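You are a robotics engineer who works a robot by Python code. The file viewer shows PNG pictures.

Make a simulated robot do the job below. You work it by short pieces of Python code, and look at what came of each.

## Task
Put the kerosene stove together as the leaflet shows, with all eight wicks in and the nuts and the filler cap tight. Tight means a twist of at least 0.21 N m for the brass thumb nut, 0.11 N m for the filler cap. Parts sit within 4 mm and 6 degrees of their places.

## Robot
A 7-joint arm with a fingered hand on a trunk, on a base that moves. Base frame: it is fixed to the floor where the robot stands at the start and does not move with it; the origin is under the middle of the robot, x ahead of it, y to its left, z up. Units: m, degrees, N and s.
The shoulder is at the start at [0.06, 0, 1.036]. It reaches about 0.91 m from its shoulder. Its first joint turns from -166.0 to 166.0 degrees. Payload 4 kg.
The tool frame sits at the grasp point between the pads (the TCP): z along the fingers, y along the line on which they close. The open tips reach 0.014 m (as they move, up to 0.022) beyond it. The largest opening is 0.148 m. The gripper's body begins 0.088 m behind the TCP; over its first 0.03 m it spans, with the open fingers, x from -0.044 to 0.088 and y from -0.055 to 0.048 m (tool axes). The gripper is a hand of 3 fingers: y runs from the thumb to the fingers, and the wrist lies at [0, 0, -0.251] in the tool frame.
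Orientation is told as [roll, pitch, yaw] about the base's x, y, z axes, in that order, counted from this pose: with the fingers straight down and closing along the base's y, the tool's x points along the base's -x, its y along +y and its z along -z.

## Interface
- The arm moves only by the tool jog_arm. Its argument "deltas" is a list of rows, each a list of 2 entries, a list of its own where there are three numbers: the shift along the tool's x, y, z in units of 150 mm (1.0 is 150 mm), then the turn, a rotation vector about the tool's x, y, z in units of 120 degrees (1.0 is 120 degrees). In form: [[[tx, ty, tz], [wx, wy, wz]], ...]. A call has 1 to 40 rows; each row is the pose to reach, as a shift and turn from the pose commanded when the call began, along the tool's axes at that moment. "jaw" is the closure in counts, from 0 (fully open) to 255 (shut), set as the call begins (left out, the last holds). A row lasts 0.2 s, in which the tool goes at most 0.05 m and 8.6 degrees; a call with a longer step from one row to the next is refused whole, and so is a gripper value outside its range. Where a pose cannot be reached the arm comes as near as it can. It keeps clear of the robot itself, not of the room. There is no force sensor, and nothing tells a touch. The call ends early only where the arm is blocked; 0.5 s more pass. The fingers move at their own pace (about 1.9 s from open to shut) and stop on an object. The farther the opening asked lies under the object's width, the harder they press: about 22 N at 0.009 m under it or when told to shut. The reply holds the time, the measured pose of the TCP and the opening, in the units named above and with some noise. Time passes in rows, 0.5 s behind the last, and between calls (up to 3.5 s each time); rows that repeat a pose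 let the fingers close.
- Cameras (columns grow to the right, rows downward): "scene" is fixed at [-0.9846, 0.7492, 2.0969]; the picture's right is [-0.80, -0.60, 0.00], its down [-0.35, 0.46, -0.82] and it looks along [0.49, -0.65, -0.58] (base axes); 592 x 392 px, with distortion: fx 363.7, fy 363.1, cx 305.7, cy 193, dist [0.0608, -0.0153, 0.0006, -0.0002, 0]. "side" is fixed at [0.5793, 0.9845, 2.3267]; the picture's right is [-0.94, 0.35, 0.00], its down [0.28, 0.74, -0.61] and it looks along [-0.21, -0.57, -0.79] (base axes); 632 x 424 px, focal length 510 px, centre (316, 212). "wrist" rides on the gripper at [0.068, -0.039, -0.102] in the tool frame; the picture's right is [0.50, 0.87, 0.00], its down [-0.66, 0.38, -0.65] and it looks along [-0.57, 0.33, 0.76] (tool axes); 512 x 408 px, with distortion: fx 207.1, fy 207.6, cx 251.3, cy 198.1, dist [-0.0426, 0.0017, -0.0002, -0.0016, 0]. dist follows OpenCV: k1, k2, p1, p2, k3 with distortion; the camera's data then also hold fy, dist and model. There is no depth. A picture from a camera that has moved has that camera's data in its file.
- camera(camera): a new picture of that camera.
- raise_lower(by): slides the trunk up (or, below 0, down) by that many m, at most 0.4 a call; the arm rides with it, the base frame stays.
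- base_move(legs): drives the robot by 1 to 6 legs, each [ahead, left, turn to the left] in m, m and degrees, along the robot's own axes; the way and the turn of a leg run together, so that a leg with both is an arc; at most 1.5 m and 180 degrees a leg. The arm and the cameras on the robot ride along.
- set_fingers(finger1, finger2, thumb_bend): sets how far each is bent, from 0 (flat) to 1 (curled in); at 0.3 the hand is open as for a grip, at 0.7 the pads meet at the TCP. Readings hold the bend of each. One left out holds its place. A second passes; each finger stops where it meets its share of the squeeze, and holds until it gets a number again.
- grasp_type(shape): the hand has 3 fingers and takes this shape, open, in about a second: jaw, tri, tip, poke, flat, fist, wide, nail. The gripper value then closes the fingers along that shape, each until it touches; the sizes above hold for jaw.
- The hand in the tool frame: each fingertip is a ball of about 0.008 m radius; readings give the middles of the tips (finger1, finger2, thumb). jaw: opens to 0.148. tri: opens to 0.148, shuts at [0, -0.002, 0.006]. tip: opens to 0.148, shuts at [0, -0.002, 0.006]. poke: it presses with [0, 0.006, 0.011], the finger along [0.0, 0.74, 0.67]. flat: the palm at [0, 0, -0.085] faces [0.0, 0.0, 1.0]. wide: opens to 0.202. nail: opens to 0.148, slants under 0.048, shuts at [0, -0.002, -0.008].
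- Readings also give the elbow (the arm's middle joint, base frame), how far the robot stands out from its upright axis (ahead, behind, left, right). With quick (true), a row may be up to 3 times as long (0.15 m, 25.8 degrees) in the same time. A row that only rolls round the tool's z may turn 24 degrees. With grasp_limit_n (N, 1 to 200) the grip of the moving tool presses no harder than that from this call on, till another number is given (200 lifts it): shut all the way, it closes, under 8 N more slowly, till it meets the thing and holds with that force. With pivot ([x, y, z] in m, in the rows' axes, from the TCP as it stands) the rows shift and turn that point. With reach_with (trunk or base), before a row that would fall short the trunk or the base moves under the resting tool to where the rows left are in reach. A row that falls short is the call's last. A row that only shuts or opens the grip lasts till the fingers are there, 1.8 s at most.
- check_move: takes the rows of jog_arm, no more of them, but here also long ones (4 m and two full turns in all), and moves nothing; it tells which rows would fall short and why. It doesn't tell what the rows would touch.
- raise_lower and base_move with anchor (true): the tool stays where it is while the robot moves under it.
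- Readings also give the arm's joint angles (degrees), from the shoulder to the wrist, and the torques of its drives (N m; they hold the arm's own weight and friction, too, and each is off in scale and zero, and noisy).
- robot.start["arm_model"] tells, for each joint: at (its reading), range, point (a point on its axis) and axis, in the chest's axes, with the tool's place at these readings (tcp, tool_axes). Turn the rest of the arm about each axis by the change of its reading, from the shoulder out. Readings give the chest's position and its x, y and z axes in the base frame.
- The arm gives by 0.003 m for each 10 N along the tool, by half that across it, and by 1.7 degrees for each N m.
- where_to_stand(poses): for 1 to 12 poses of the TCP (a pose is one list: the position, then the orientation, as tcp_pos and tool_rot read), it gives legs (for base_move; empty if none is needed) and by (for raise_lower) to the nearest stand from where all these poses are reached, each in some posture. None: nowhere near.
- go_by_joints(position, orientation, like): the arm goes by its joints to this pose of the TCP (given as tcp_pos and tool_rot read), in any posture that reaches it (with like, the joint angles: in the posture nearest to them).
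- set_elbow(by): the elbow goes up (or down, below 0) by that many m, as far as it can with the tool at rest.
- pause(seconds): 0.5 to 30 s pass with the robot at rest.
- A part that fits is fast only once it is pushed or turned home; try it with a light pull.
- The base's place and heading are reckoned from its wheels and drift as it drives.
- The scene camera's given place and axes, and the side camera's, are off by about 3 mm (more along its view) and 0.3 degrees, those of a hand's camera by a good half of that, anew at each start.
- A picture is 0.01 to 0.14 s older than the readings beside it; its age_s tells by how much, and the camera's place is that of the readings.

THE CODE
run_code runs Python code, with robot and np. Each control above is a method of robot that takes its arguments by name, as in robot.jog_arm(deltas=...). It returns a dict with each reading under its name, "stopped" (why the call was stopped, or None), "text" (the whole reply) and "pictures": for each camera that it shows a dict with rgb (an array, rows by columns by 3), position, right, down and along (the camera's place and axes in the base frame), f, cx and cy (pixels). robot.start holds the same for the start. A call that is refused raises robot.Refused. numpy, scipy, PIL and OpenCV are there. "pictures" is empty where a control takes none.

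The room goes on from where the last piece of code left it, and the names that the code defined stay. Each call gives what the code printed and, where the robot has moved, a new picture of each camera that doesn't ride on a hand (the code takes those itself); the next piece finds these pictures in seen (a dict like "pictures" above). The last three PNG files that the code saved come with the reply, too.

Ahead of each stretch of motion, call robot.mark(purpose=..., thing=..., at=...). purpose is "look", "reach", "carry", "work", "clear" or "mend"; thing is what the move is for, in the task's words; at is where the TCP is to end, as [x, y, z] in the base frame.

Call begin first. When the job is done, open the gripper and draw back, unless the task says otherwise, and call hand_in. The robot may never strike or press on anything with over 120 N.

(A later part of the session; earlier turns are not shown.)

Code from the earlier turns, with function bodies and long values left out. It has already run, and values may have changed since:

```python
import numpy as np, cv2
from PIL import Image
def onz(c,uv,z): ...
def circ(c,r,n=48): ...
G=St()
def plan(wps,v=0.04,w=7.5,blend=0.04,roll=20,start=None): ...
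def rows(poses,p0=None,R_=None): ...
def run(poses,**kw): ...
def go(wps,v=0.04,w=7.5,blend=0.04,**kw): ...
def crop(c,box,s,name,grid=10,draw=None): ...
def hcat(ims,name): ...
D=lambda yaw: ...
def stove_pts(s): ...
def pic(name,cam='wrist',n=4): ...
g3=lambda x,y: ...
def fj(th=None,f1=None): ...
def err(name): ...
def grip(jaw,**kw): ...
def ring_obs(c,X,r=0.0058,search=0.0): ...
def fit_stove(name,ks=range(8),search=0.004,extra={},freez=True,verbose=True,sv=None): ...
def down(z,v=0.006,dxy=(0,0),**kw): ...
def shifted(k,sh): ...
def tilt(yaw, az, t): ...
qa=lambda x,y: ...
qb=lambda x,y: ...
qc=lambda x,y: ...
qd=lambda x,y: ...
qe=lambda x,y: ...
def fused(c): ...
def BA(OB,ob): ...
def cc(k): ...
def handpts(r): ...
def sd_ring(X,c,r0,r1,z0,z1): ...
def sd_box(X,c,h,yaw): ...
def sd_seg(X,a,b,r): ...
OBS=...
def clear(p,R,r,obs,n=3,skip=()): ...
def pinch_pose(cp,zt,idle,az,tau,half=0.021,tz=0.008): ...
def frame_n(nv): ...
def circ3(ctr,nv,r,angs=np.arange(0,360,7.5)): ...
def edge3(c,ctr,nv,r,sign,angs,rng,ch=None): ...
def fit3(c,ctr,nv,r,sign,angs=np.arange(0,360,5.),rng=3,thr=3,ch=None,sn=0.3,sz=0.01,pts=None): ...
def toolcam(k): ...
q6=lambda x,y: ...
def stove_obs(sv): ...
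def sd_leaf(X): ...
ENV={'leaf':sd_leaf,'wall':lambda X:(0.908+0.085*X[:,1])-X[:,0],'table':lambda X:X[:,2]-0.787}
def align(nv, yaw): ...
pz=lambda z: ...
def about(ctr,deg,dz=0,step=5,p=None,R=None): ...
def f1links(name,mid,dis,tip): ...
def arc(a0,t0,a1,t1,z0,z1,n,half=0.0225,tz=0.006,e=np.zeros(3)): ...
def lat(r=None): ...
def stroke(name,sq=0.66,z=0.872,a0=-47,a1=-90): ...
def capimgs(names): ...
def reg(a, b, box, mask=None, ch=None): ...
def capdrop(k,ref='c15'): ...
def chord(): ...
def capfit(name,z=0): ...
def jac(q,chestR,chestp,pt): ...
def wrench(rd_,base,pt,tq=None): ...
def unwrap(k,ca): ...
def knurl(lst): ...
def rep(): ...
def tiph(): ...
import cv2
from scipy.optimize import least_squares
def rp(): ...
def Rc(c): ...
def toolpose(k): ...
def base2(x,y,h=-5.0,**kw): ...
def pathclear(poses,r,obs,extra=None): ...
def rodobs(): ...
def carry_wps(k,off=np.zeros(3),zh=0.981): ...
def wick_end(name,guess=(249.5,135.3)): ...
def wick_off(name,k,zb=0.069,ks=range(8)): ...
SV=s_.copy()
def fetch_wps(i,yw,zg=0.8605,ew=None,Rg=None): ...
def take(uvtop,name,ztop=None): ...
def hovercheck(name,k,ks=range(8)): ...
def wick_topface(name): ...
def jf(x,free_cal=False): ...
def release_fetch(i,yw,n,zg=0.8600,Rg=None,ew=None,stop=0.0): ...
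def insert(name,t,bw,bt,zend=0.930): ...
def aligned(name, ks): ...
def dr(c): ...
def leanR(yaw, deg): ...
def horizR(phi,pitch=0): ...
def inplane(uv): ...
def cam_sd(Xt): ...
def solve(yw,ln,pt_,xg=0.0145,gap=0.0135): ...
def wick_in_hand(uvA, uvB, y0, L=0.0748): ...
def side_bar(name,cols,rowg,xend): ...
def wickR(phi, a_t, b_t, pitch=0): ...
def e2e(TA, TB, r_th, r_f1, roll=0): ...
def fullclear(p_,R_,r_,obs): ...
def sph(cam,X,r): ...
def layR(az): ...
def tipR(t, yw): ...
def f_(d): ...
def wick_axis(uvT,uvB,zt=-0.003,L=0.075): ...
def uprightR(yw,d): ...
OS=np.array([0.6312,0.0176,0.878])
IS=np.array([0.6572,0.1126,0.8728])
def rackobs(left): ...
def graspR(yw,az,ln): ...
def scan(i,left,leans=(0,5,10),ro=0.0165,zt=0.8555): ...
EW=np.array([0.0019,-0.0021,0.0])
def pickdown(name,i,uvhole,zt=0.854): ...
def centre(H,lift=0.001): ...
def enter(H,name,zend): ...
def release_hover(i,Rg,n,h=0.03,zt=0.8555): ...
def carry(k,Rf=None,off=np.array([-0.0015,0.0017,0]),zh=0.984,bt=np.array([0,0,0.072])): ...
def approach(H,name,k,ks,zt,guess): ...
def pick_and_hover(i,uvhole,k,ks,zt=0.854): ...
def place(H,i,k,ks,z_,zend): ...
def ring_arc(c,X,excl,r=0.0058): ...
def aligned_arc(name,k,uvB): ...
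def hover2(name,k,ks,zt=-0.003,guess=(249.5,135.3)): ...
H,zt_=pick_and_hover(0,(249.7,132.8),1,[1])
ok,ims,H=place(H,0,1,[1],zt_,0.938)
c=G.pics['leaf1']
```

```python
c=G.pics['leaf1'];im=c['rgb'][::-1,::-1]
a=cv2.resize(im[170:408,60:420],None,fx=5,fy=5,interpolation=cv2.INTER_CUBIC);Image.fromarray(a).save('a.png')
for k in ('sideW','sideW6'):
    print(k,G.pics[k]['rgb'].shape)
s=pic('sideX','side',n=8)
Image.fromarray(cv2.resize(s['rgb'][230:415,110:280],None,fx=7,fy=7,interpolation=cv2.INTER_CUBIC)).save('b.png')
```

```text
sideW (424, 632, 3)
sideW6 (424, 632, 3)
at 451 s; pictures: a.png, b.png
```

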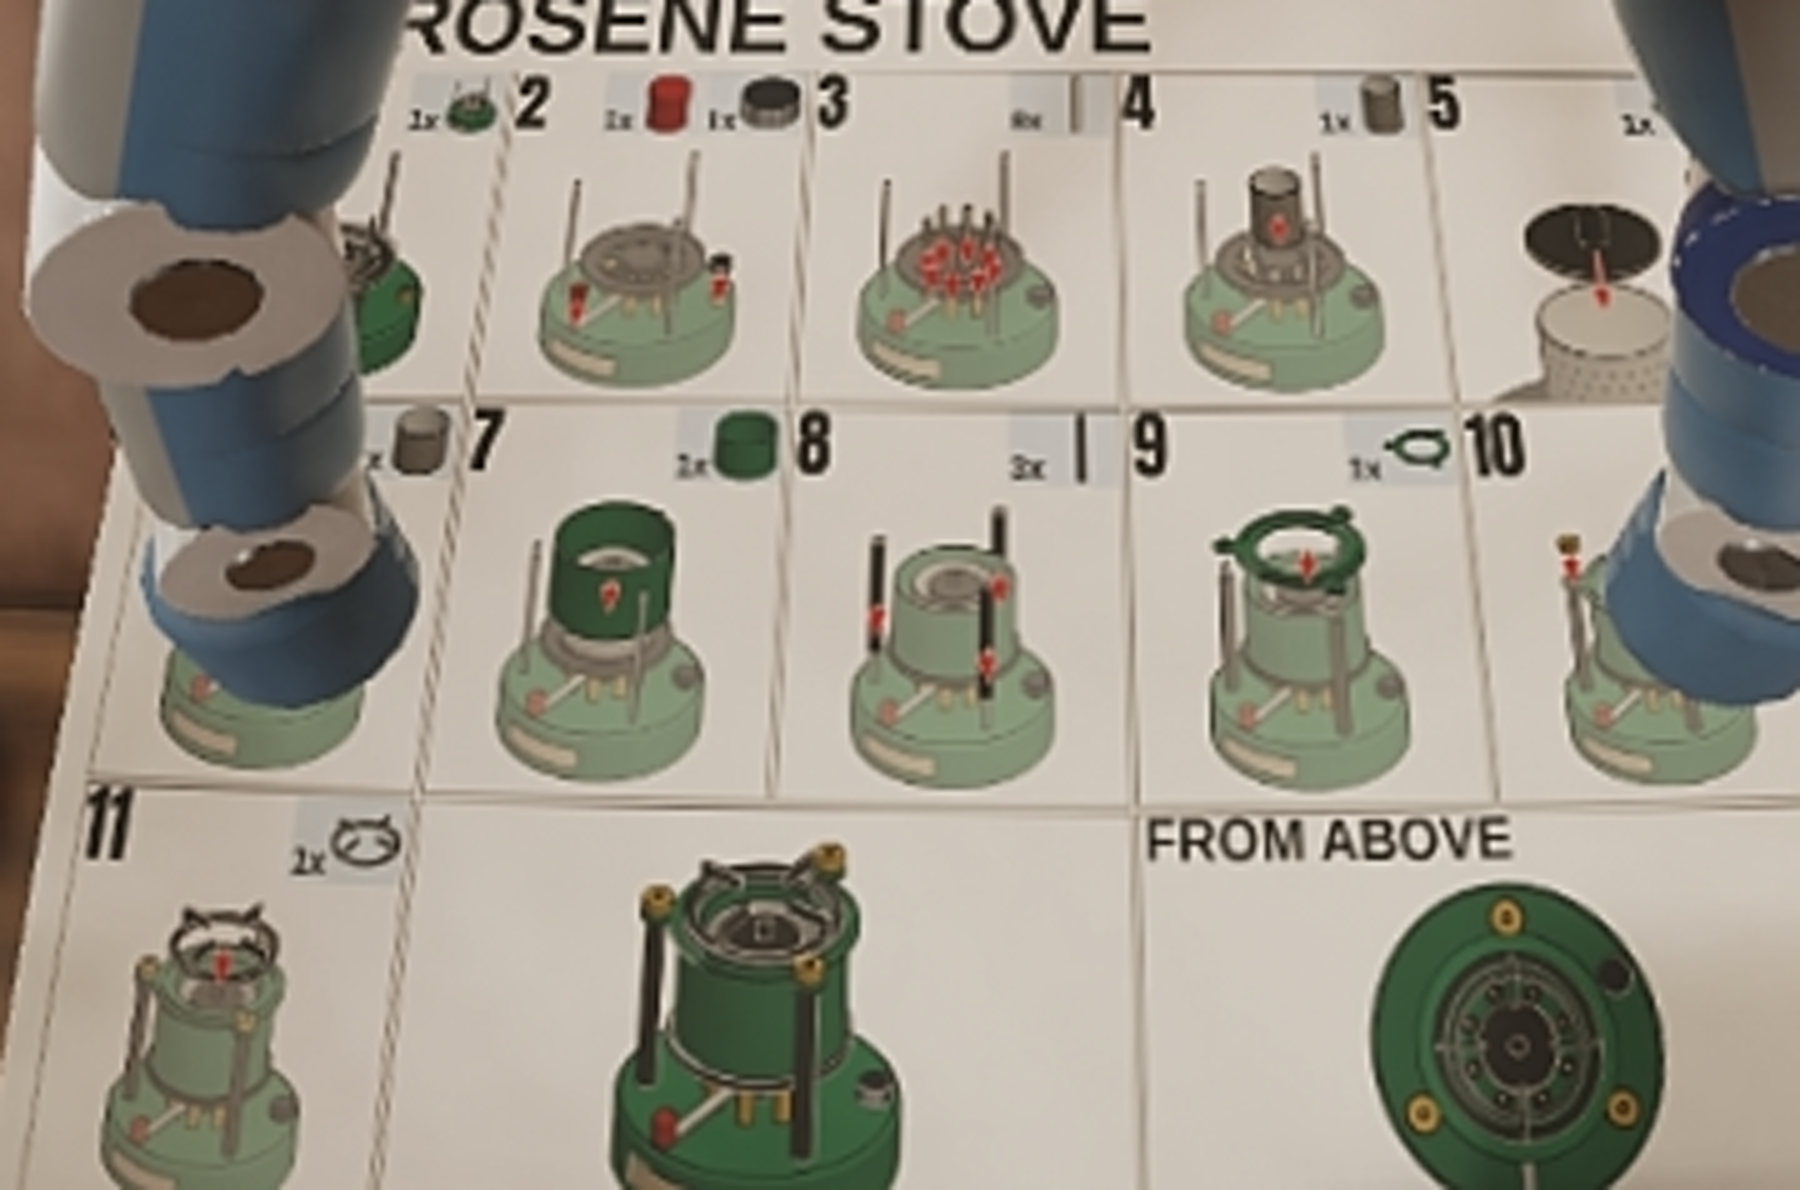

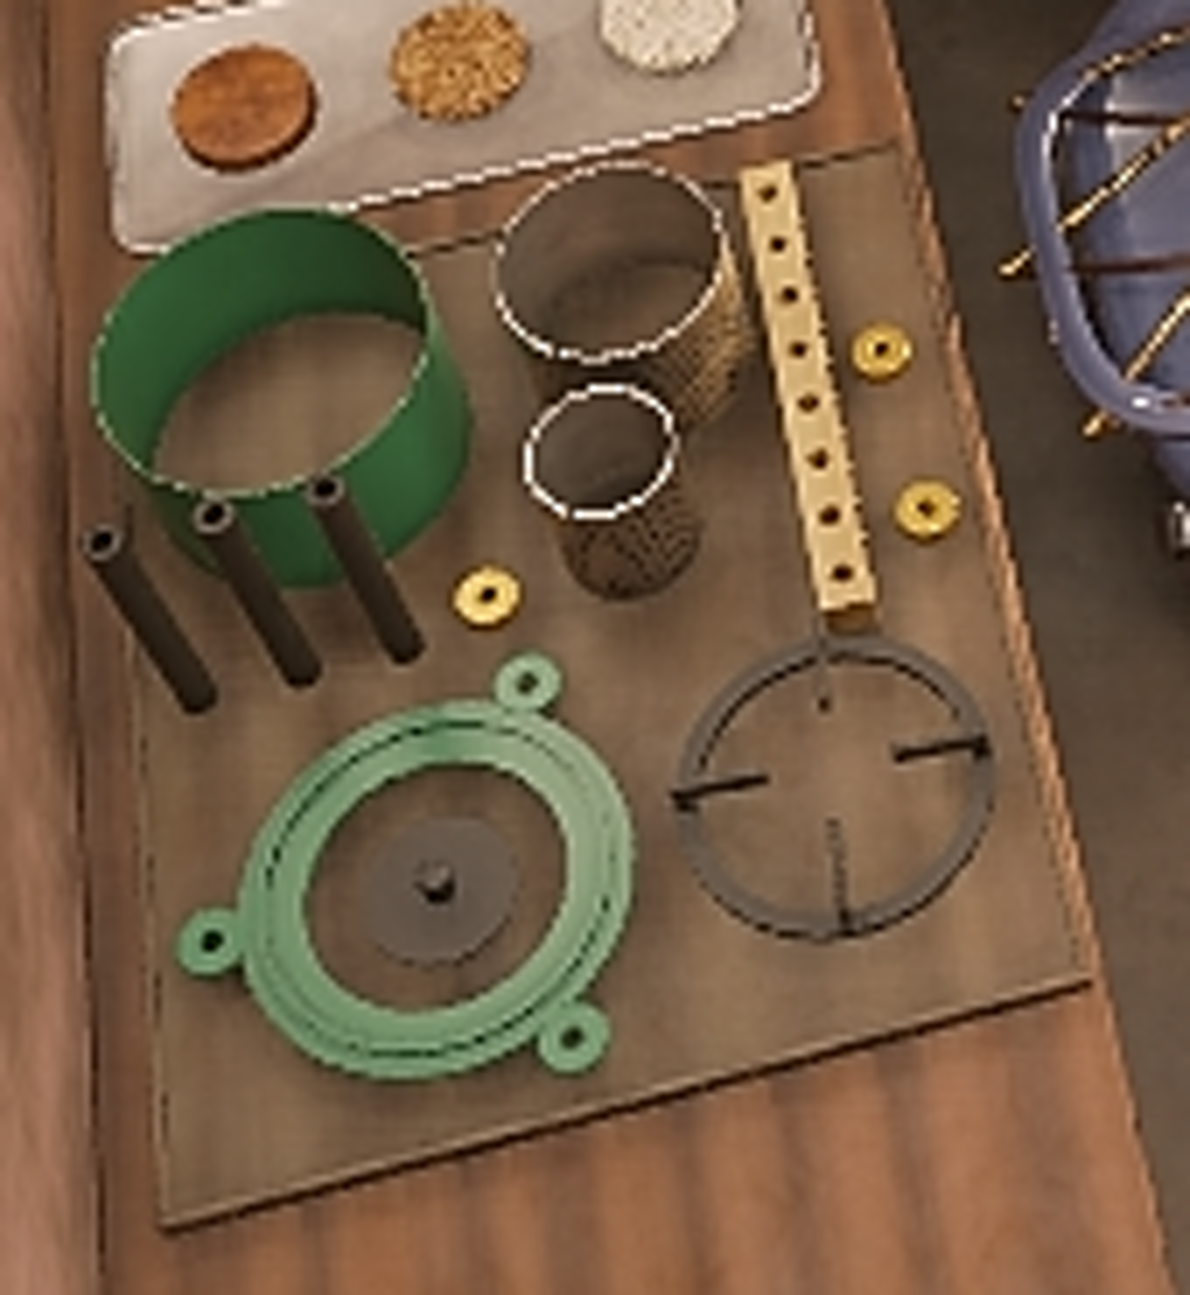

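```python
robot.mark(purpose='clear',thing='wick 8',at=[0.69,-0.50,1.065])
P_=plan([(np.r_[G.p[:2],1.0],G.R),(np.array([0.685,-0.50,1.065]),G.R)],v=0.035,blend=0.03)
print(pathclear(P_,0.017,rodobs()))
run([(G.p.copy(),G.R.copy())]+P_,jaw=226)
pic('x0',n=6);c=cc('x0');o=stove_pts(SV)
crop(c,(150,40,330,200),8,'a.png',draw=[((o['t%d'%k]+[0,0,0.02])[None],(255,0,0)) for k in range(8)]);
```

```text
(24.8, 'rodL', 'cam', array([ 0.7  , -0.499,  0.946]))
x0 cam-tcp [ 0.6866 -0.4994  1.065 ] [  0.18  -0.01 -89.9 ] minus cmd mm [1.6 0.6 0. ] read-cmd [ 1.6 -0.4  0.6]
at 454 s; pictures: scene, side, a.png
```

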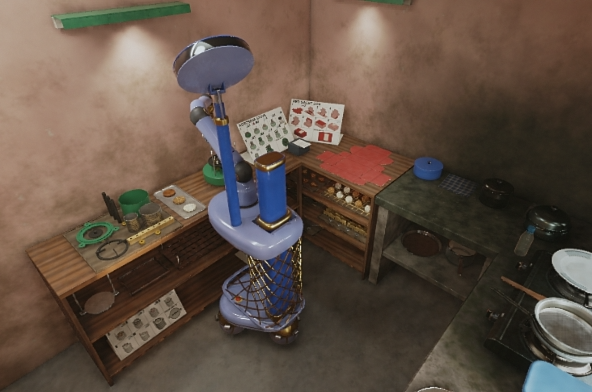

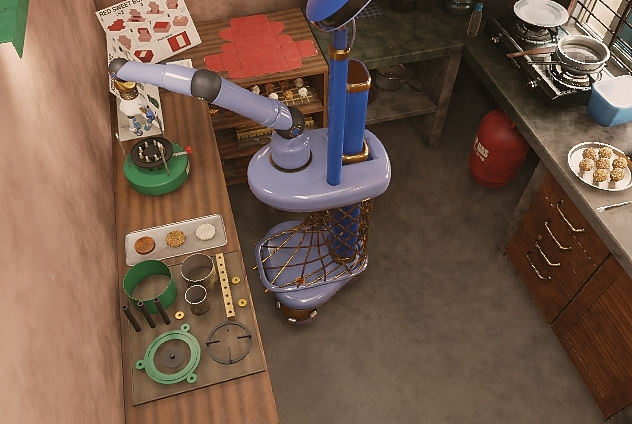

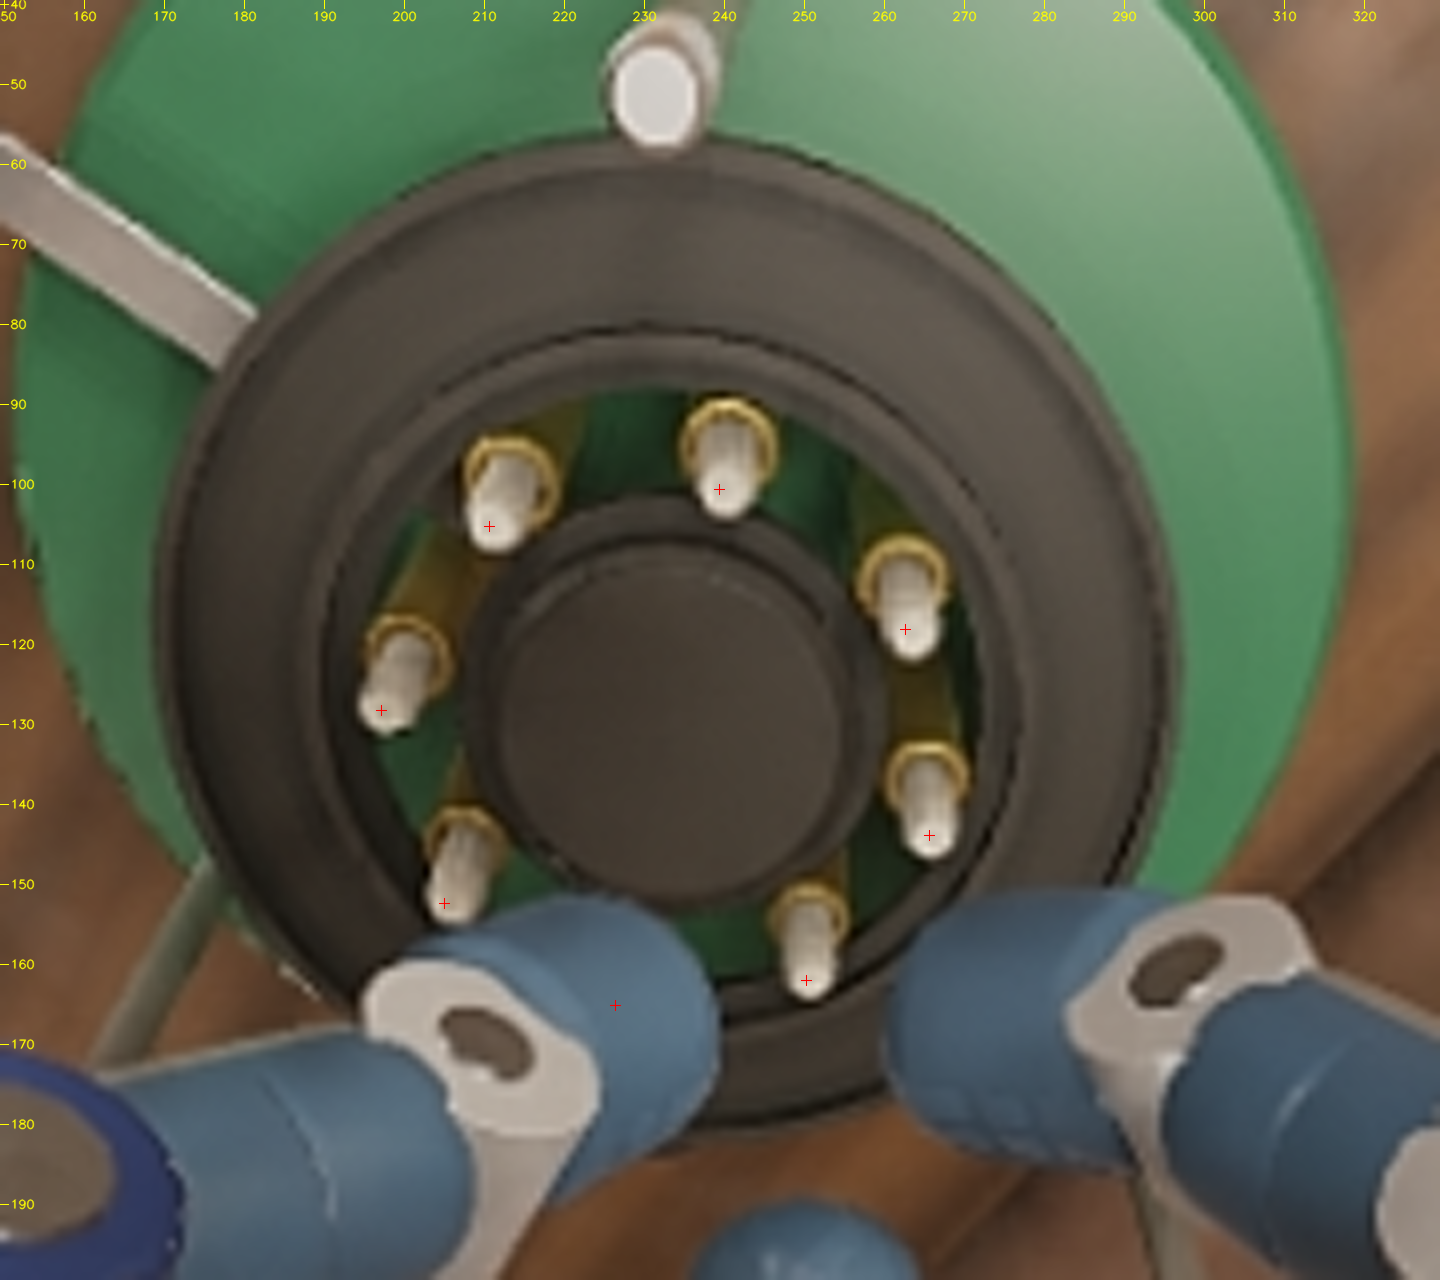

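```python
print(IS,OS,EW,list(OBS.keys()),list(ENV.keys()))
Rg=D(-76);tg=np.array([IS[0],IS[1],0.905])-EW
robot.mark(purpose='reach',thing='inner sleeve',at=[IS[0],IS[1],0.865])
w_=[(np.array([0.67,-0.36,1.075]),D(-88)),(tg+[0,-0.02,0.11],Rg),(tg,Rg)]
P_=plan(w_,v=[0.048,0.048,0.03],blend=0.05)
print(len(P_),pathclear(P_,0.053,{**rodobs(),**OBS}));print(robot.check_move(deltas=rows(P_))['text'])
```

```text
[0.6572 0.1126 0.8728] [0.6312 0.0176 0.878 ] [ 0.0019 -0.0021  0.    ] ['rack', 'inner', 'outer', 'supring', 'prong1', 'prong2', 'topring', 'ear', 'mat', 'wick0', 'wick1', 'wick2', 'wick3', 'wick4', 'wick5', 'wick6', 'wick7', 'nut1', 'nut2'] ['leaf', 'wall', 'table']
17 (17.3, 'inner', 'f2-d', array([0.655, 0.115, 0.905]))
every row is in reach
fingertips at the last pose, as now bent (base frame): [[0.662, 0.129, 0.899], [0.669, 0.102, 0.9], [0.642, 0.11, 0.899]]
at 454 s; pictures: scene, side
```

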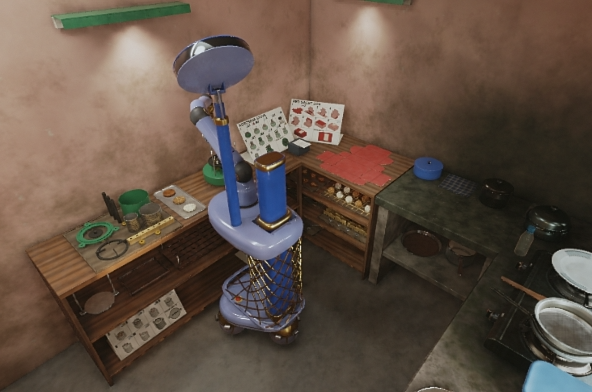

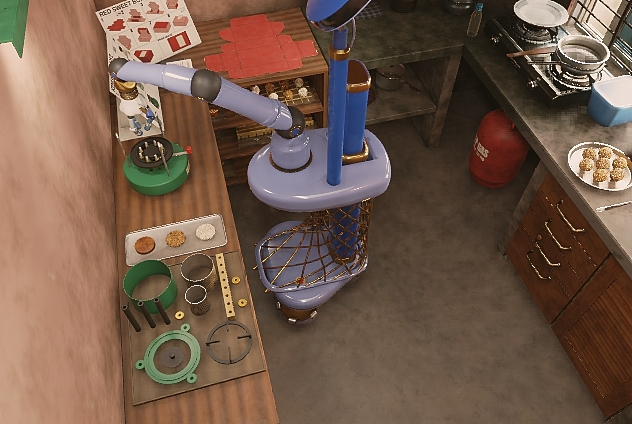

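```python
for k in list(OBS):
    if k.startswith('wick'): del OBS[k]
DR=np.array([0.7936,0.0116,0.884]);SP=[np.array([0.7686,0.1306,0.942]),np.array([0.8156,0.1266,0.942]),np.array([0.8616,0.1236,0.942])]
OBS['drum']=lambda X:sd_ring(X,DR[:2],0.074,0.077,0.789,DR[2])
for i in range(3): OBS['sp%d'%i]=(lambda i:lambda X:sd_seg(X,np.r_[SP[i][:2],0.79],SP[i]-[0,0,0.005],0.008))(i)
print(pathclear(P_,0.053,{**rodobs(),**OBS}))
run(P_,jaw=104)
pic('x1',n=6);c=cc('x1')
crop(c,(120,60,390,290),6,'a.png',draw=[(circ(IS,0.033),(255,0,0)),(circ(OS,0.053),(0,255,0))]);print(G.last['fingertips'])
```

```text
(17.3, 'inner', 'f2-d', array([0.655, 0.115, 0.905]))
x1 cam-tcp [0.6577 0.114  0.9058] [  0.19  -0.01 -76.34] minus cmd mm [ 2.4 -0.7  0.8] read-cmd [ 1.5 -1.4 -0.2]
[[0.0444, 0.0261, 0.006], [-0.0447, 0.0261, 0.006], [-0.0001, -0.0514, 0.006]]
at 458 s; pictures: scene, side, a.png
```

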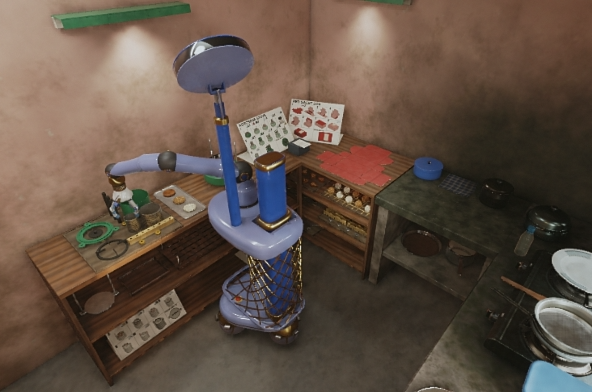

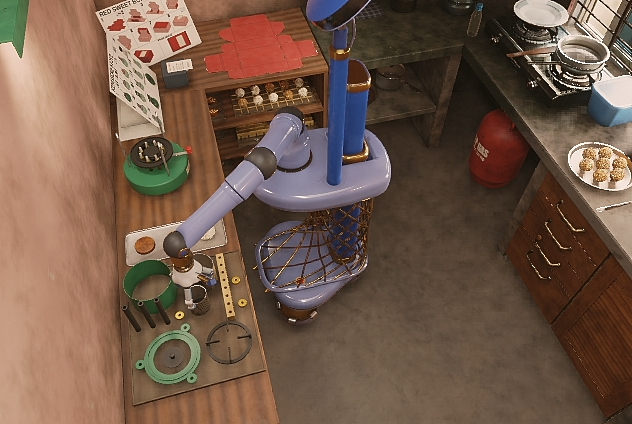

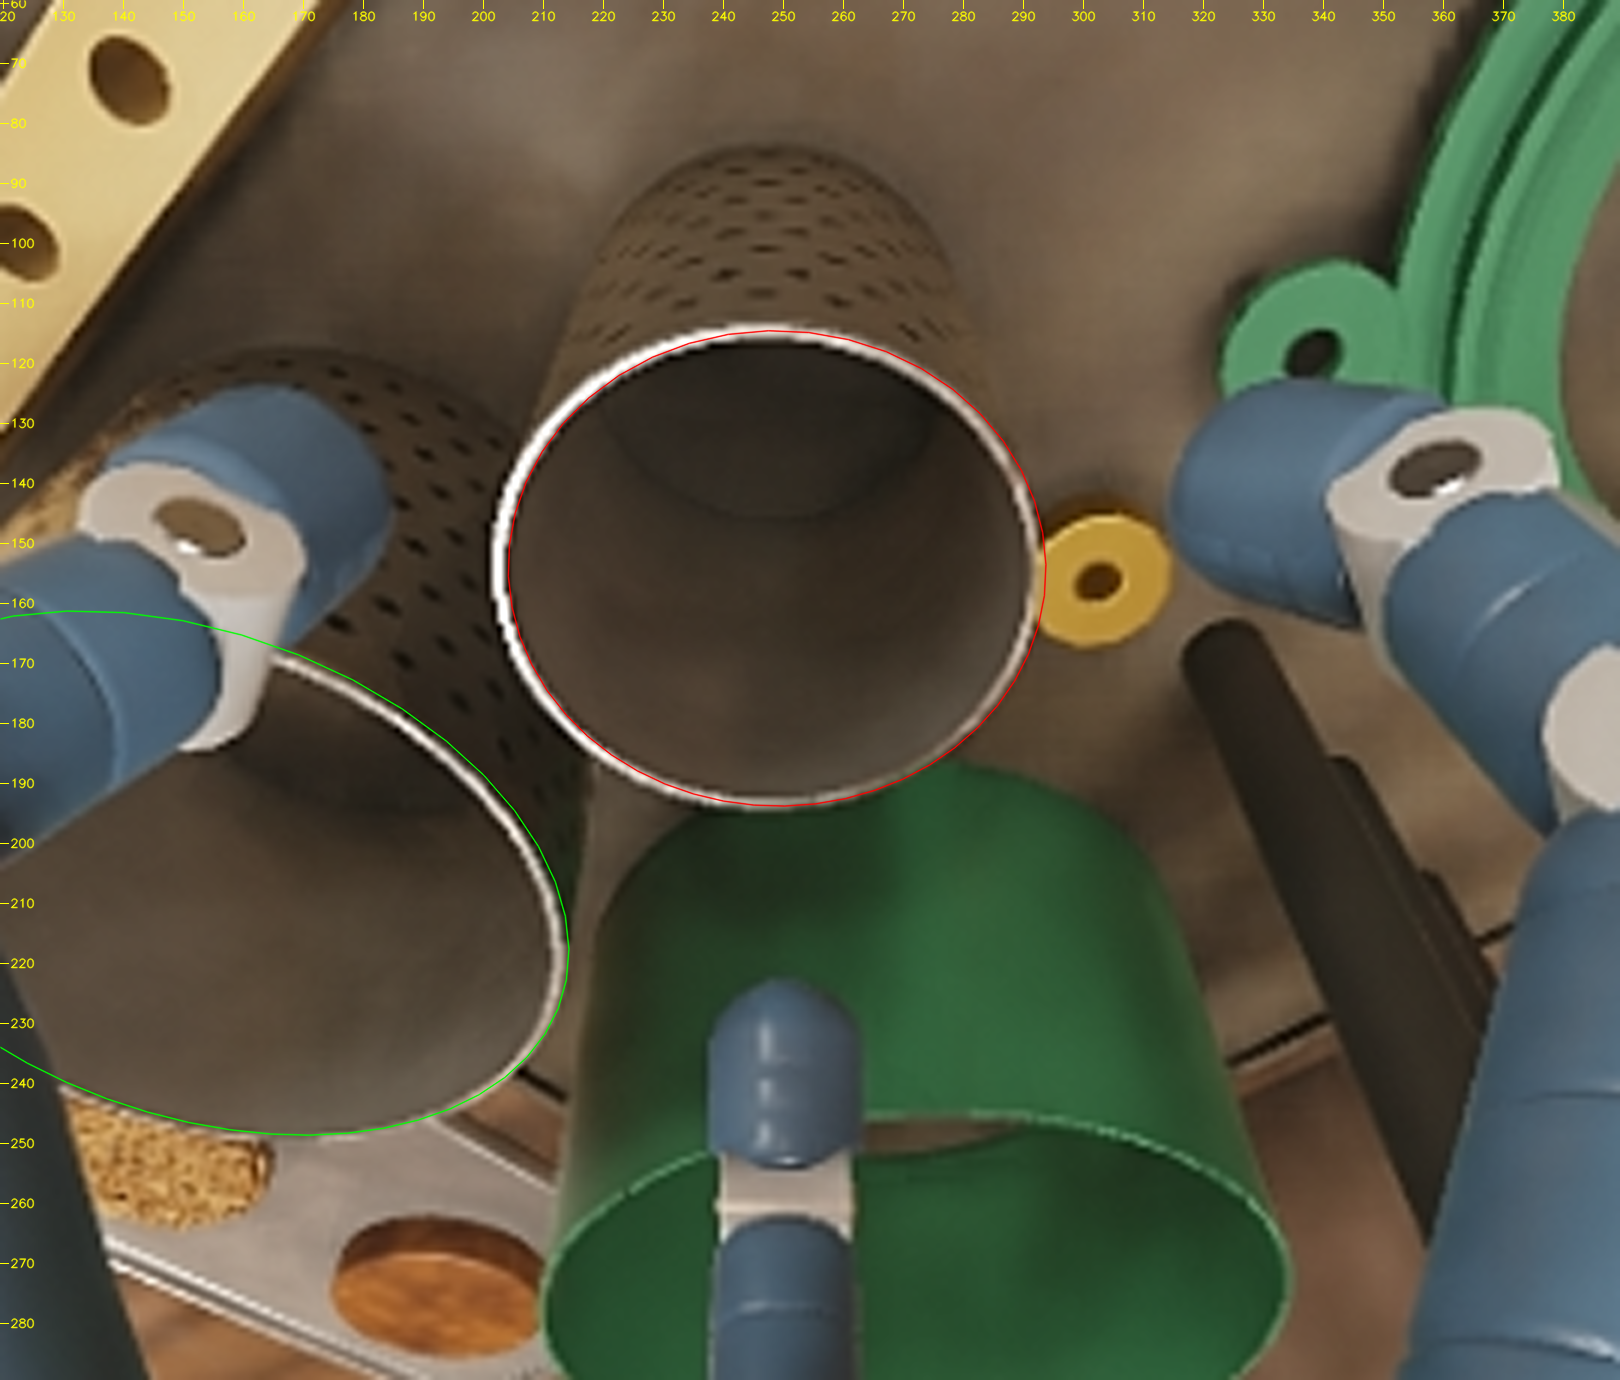

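```python
ctr,nv,n_,e_=fit3(c,IS,[0,0,1],0.033,'ridge',sn=0.01);print(ctr,nv,n_,e_)
p_,R_=toolpose('x1');d=np.r_[ctr[:2],0.8655]-p_;print(d)
q=G.p+d
print(clear(q+EW,G.R,0.0515,OBS,n=4))
go([(q+[0,0,0.025],G.R),(q,G.R)],v=[0.012,0.012],blend=0.008)
pic('x2',n=4)
grip(255,grasp_limit_n=12)
pic('x3',n=6)
hcat([crop(cc(k),(140,70,360,290),4,None,draw=[(circ(ctr,0.033),(255,0,0))]) for k in('x2','x3')],'a.png')
```

```text
[0.6564 0.1116 0.8724] [ 0.0078 -0.0018  1.    ] 72 0.06873298448477339
[-0.0009 -0.002  -0.0398]
[(6.9, 'inner', 'f2-d'), (19.4, 'outer', 'f2-m'), (22.2, 'drum', 'f2-m'), (40.9, 'rack', 'th-d')]
x2 cam-tcp [0.6566 0.1128 0.866 ] [  0.14   0.04 -76.23] minus cmd mm [2.2 0.1 0.9] read-cmd [ 3.7  0.9 -1.1]
w 0.0618 [0.53, 0.53, 0.54] [[0.0336, 0.0195, 0.006], [-0.0343, 0.0195, 0.0058], [0.0004, -0.0374, 0.0063]]
x3 cam-tcp [0.6566 0.1127 0.866 ] [  0.17   0.06 -76.23] minus cmd mm [2.1 0.  0.9] read-cmd [ 3.7  0.9 -1.1]
at 461 s; pictures: scene, side, a.png
```

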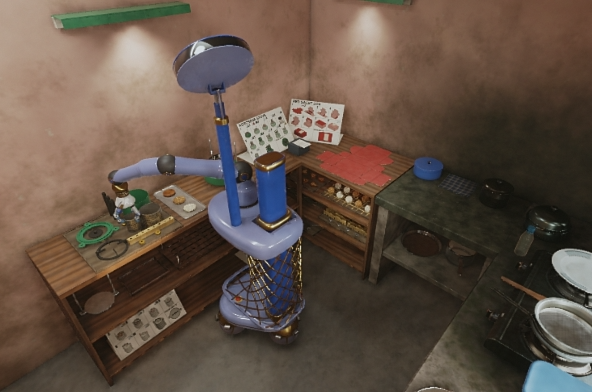

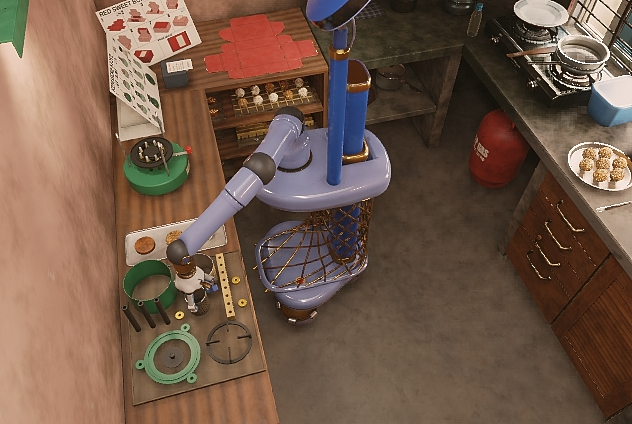

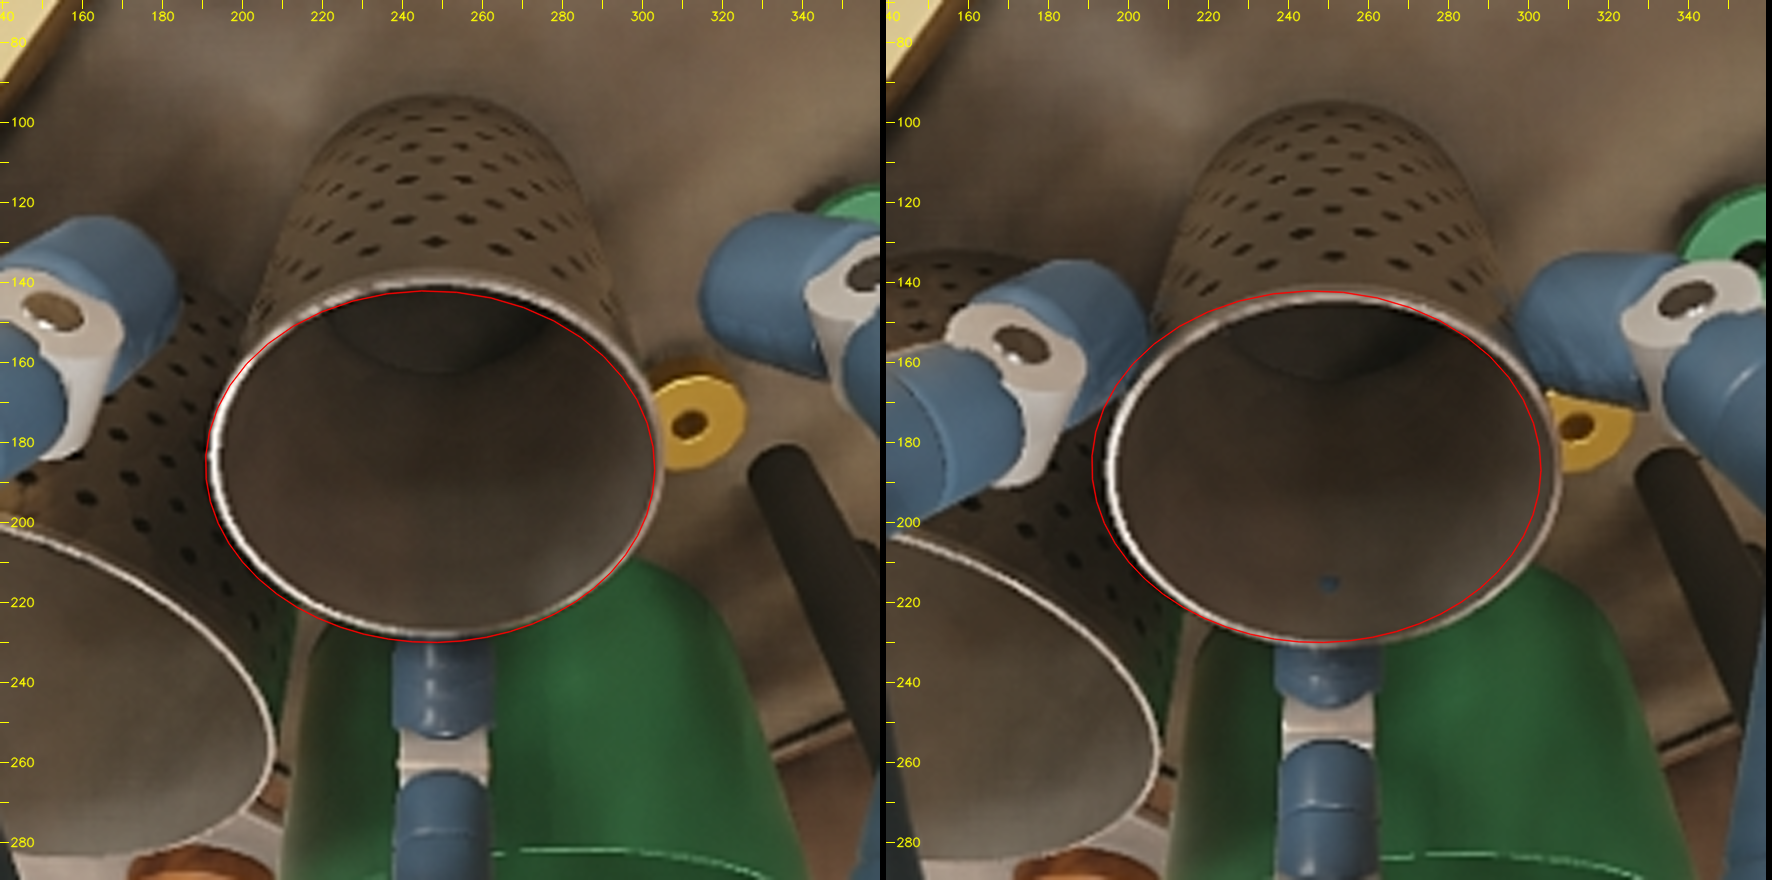

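```python
def cylpts(r,z0,z1,n=24,m=6): return np.vstack([circ([0,0,z],r,n) for z in np.linspace(z0,z1,m)])
YS=-96.4;EO=np.array([0.0008,-0.0008,0])
robot.mark(purpose='carry',thing='inner sleeve',at=[SV[0],SV[1],0.982])
p0=G.p.copy();t=np.r_[SV[:2],0]-EO
w_=[(np.r_[p0[:2],0.90],G.R),(np.r_[p0[:2],1.02],G.R),(np.array([0.675,-0.25,1.115]),D(-88)),(t+[0,0,1.125],D(YS)),(t+[0,0,1.013],D(YS))]
P_=plan(w_,v=[0.018,0.04,0.048,0.048,0.03],blend=0.045)
ob={**rodobs(),**{k:v for k,v in OBS.items() if k not in('inner','mat')}}
print(len(P_),pathclear(P_,0.039,ob,(cylpts(0.034,-0.007,0.077),0.0)),pathclear(P_,0.039,rodobs(),(cylpts(0.034,-0.007,0.077),0.0)));print(robot.check_move(deltas=rows(P_))['text'])
```

```text
23 (11.9, 'outer', 'held', array([0.654, 0.113, 0.87 ])) (15.9, 'rodL', 'held', array([ 0.68 , -0.431,  1.121]))
every row is in reach
fingertips at the last pose, as now bent (base frame): [[0.708, -0.507, 1.007], [0.7, -0.574, 1.007], [0.646, -0.534, 1.007]]
at 461 s; pictures: scene, side
```

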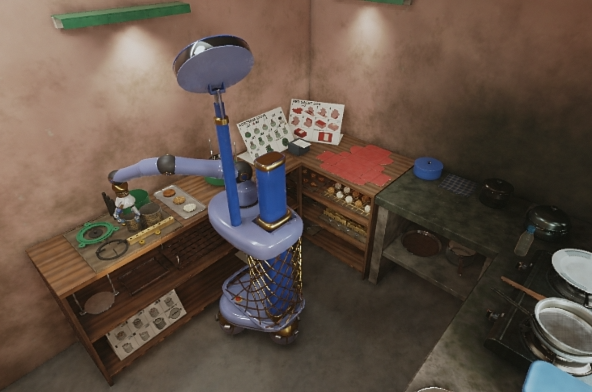

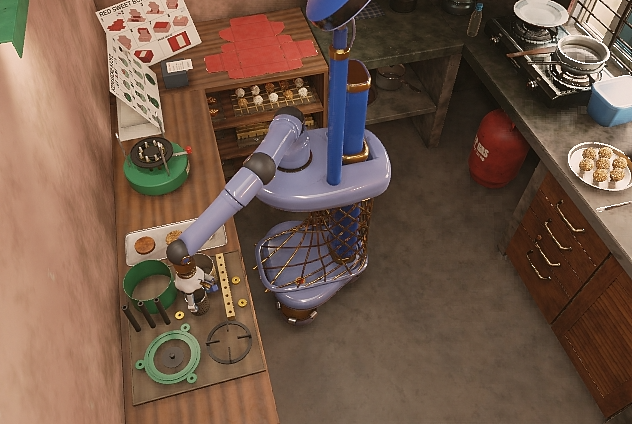

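```python
run(P_);pic('x4',n=6);print(G.last['width'])
c=cc('x4');ct=toolcam('x4')
T0,n0,_,e0=fit3(toolcam('x3'),[0,0,-0.007],[0,0,-1],0.033,'ridge');print(T0,n0,e0)
T1,n1,_,e1=fit3(ct,T0,n0,0.033,'ridge');print(T1,n1,e1)
p_,R_=toolpose('x4');B1=T1-n1*0.0835
o=stove_pts(SV)
crop(c,(150,50,350,240),7,'a.png',draw=[(circ(p_+R_@B1,0.034),(255,0,0)),(circ(np.r_[SV[:2],0.911],0.058),(0,255,255)),(circ(np.r_[SV[:2],0.9143],0.027),(0,255,255)),(circ(np.r_[SV[:2],0.9115],0.082),(0,255,255))]+[(circ(o['t%d'%k],0.007),(0,255,0)) for k in range(8)]);print(p_+R_@B1,SV[:2])
```

```text
x4 cam-tcp [ 0.6852 -0.5394  1.0115] [  0.25   0.1  -96.21] minus cmd mm [ 2.7 -2.3 -1.5] read-cmd [ 2.6 -1.5 -0.5]
0.0617
[-0.0004  0.0014 -0.0075] [-0.0031  0.0073 -1.    ] 0.05856875644542903
[-0.0002  0.0008 -0.009 ] [ 0.0155  0.0107 -0.9998] 0.09746226636279248
[ 0.6853 -0.5404  0.9375] [ 0.6833 -0.5379]
at 466 s; pictures: scene, side, a.png
```

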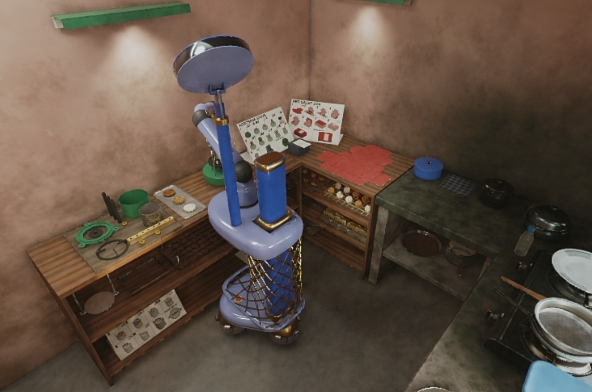

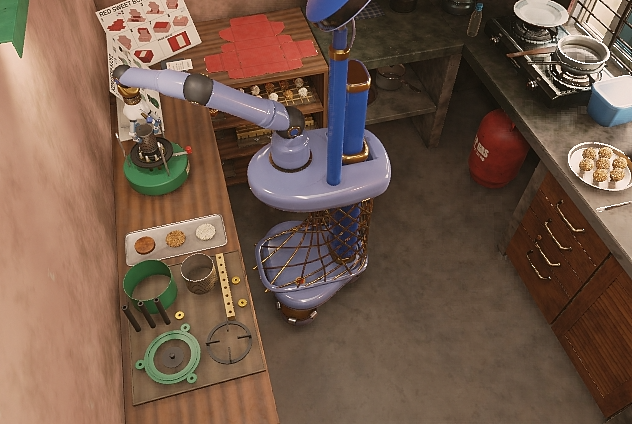

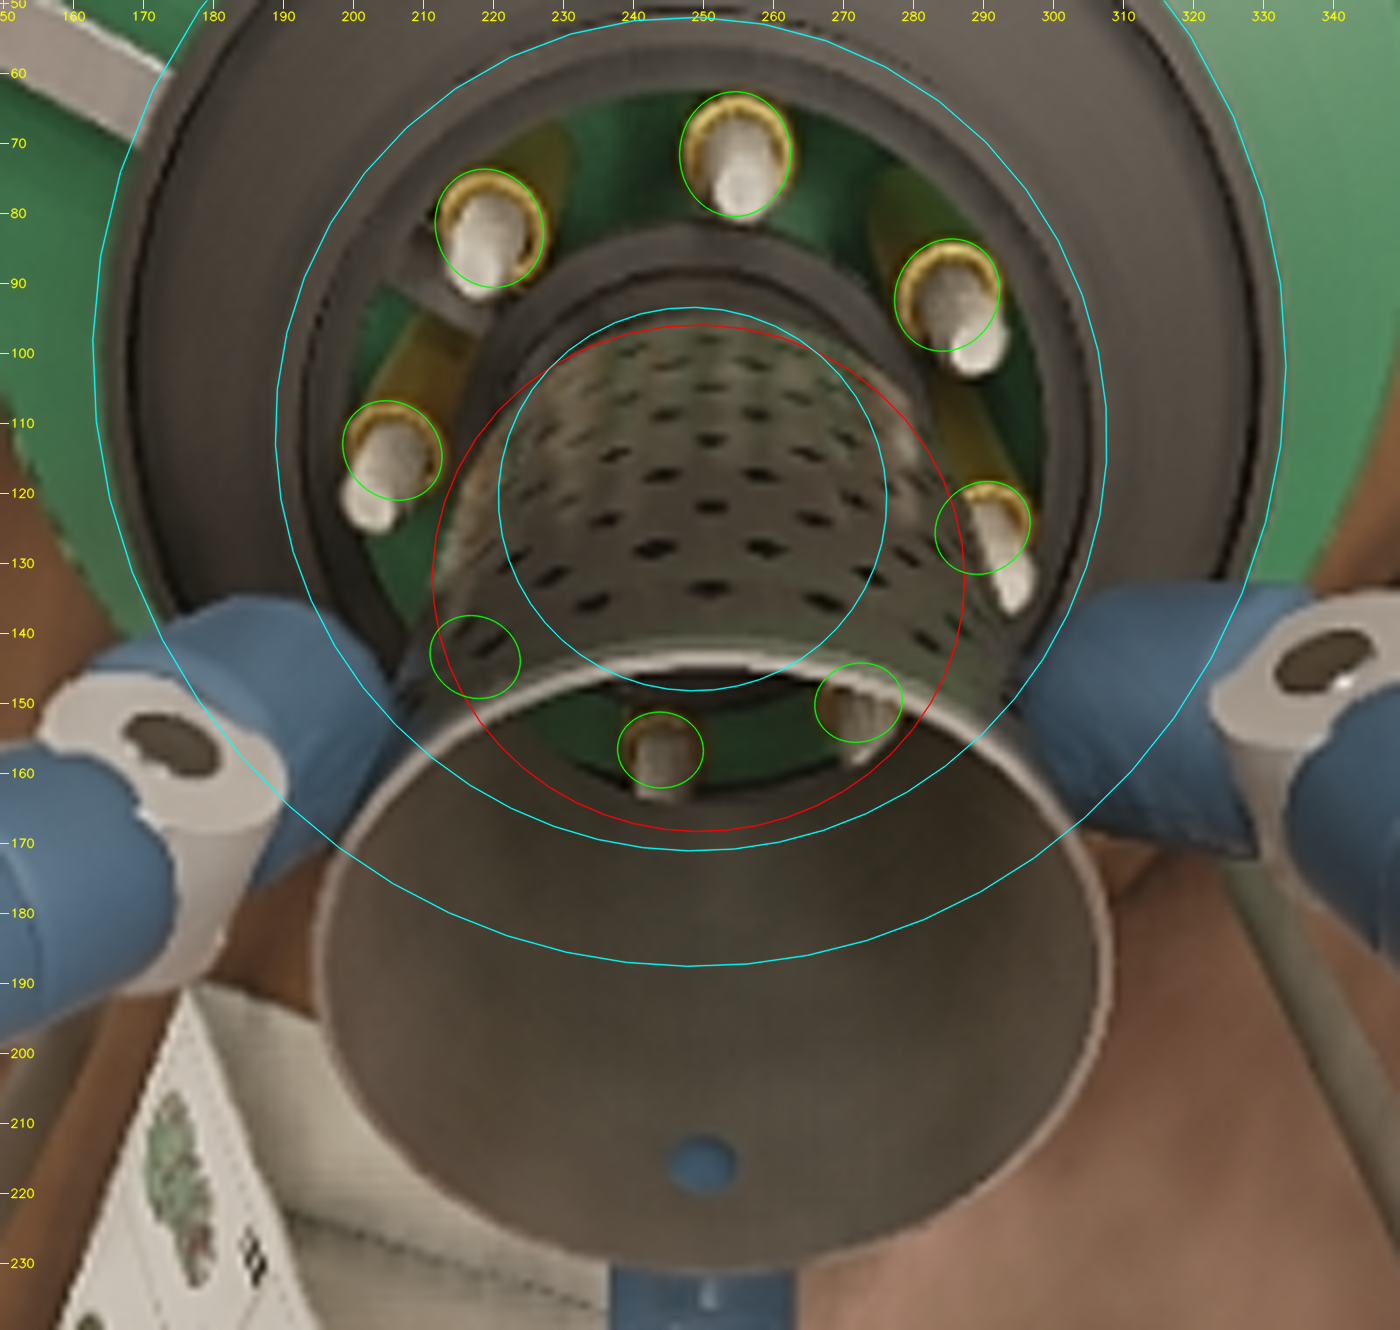

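```python
def fit2(c,ctr,r,sign,angs,rng=2.5,thr=1.5,ch=None,freer=False):
    # circle in plane z=ctr[2], free centre (and radius)
    x=np.r_[ctr[:2],r];z=ctr[2]
    for it in range(3):
        u,g=edge3(c,np.r_[x[:2],z],np.array([0,0,1.]),x[2],sign,np.array(angs,float),rng if it==0 else 1.3,ch);u=u[g>thr]
        X=np.atleast_2d(onz(c,u,z))[:,:2]
        s=least_squares(lambda y:np.r_[(np.linalg.norm(X-y[:2],axis=1)-y[2])/0.0002,(y[2]-r)/(0.01 if freer else 1e-6)],x,loss='cauchy',x_scale=1e-3);x=s.x
    return np.r_[x[:2],z],x[2],len(u),round(np.median(np.abs(s.fun))*0.2,2),u
print(circ3(np.zeros(3),np.array([0,0,1.]),1,np.array([0,90.])))
def azs(c,ctr,half,far=False,step=4):
    # circ3 angles facing the camera
    A=np.arange(0,360,step*1.0);X=circ3(np.zeros(3),np.array([0,0,1.]),1,A)[:,:2];v=(np.array(c['position'])-ctr)[:2];v/=np.linalg.norm(v)
    return A[(X@v)*(-1 if far else 1)>np.cos(np.radians(half))]
for k in('x3','x4'):
    ct=toolcam(k);B=np.array([0,0.001,0.0765])
    a=fit2(ct,B,0.0338,0,azs(ct,B,55));b=fit2(ct,B,0.0322,0,azs(ct,B,35,True));print(k,a[:4],b[:4])
# scale from x2 (sleeve at rest)
for k in('x1','x2'):
    c=cc(k);B=np.r_[IS[:2],0.789]
    print(k,fit2(c,B,0.0338,0,azs(c,B,60),freer=True)[:4],fit2(c,B,0.0322,0,azs(c,B,40,True))[:4],fit2(c,np.r_[IS[:2],0.873],0.033,'ridge',np.arange(0,360,5),freer=True,rng=4)[:4])
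```

```text
[[1. 0. 0.]
 [0. 1. 0.]]
x3 (array([-0.0002,  0.0008,  0.0765]), np.float64(0.03379999657404937), 28, np.float64(0.07)) (array([0.0006, 0.0003, 0.0765]), np.float64(0.03219999915671922), 18, np.float64(0.12))
x4 (array([0.0001, 0.0013, 0.0765]), np.float64(0.03379999709764629), 28, np.float64(0.15)) (array([ 0.0005, -0.0009,  0.0765]), np.float64(0.032199999474212176), 18, np.float64(0.32))
x1 (array([0.6565, 0.1115, 0.789 ]), np.float64(0.03392221091347785), 30, np.float64(0.1)) (array([0.6558, 0.1128, 0.789 ]), np.float64(0.032199999775582966), 20, np.float64(0.1)) (array([0.6561, 0.1119, 0.873 ]), np.float64(0.03279510033922205), 72, np.float64(0.08))
x2 (array([0.656 , 0.1136, 0.789 ]), np.float64(0.03332887663053212), 30, np.float64(0.07)) (array([0.6551, 0.1144, 0.789 ]), np.float64(0.03220000016599566), 20, np.float64(0.16)) (array([0.6557, 0.1141, 0.873 ]), np.float64(0.03233875308767852), 72, np.float64(0.05))
at 466 s; pictures: none, as the robot has not moved
```

```python
p_,R_=toolpose('x4');Bw=p_+R_@np.array([0.0001,0.0008,0.0765]);d=np.r_[SV[:2],0.9055]-Bw;print(Bw,d)
q=G.p+d
base_t=np.array(G.last['joint torques'])
go([(np.r_[q[:2],G.p[2]-0.006],G.R),(q,G.R)],v=[0.004,0.006],blend=0.002)
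pic('x5',n=6);print(G.last['width'],wrench(G.last,base_t,G.p).round(1))
c=cc('x5');p_,R_=toolpose('x5');print(p_)
print(fit2(toolcam('x5'),np.array([0,0.001,-0.0075]),0.0328,'ridge',np.arange(0,360,5))[:4],fit2(toolcam('x4'),np.array([0,0.001,-0.0075]),0.0328,'ridge',np.arange(0,360,5))[:4])
crop(c,(150,50,350,240),7,'a.png',draw=[(circ(np.r_[SV[:2],0.905],0.035),(0,255,255))]+[(circ(o['t%d'%k],0.007),(0,255,0)) for k in range(5)]);
```

```text
[ 0.6864 -0.5389  0.9355] [-0.0031  0.001  -0.03  ]
x5 cam-tcp [ 0.6796 -0.5367  0.9833] [  0.31   0.02 -96.32] minus cmd mm [ 0.2 -0.5  0.3] read-cmd [ 2.4 -1.6  0.3]
0.0615 [ 0.2 -0.3 -1.6  0.  -0.  -0. ]
[ 0.6806 -0.5373  0.9833]
(array([-0.0004,  0.0014, -0.0075]), np.float64(0.032800105033809715), 72, np.float64(0.35)) (array([-0.0006,  0.0009, -0.0075]), np.float64(0.03280009221035866), 72, np.float64(0.49))
at 467 s; pictures: scene, side, a.png
```

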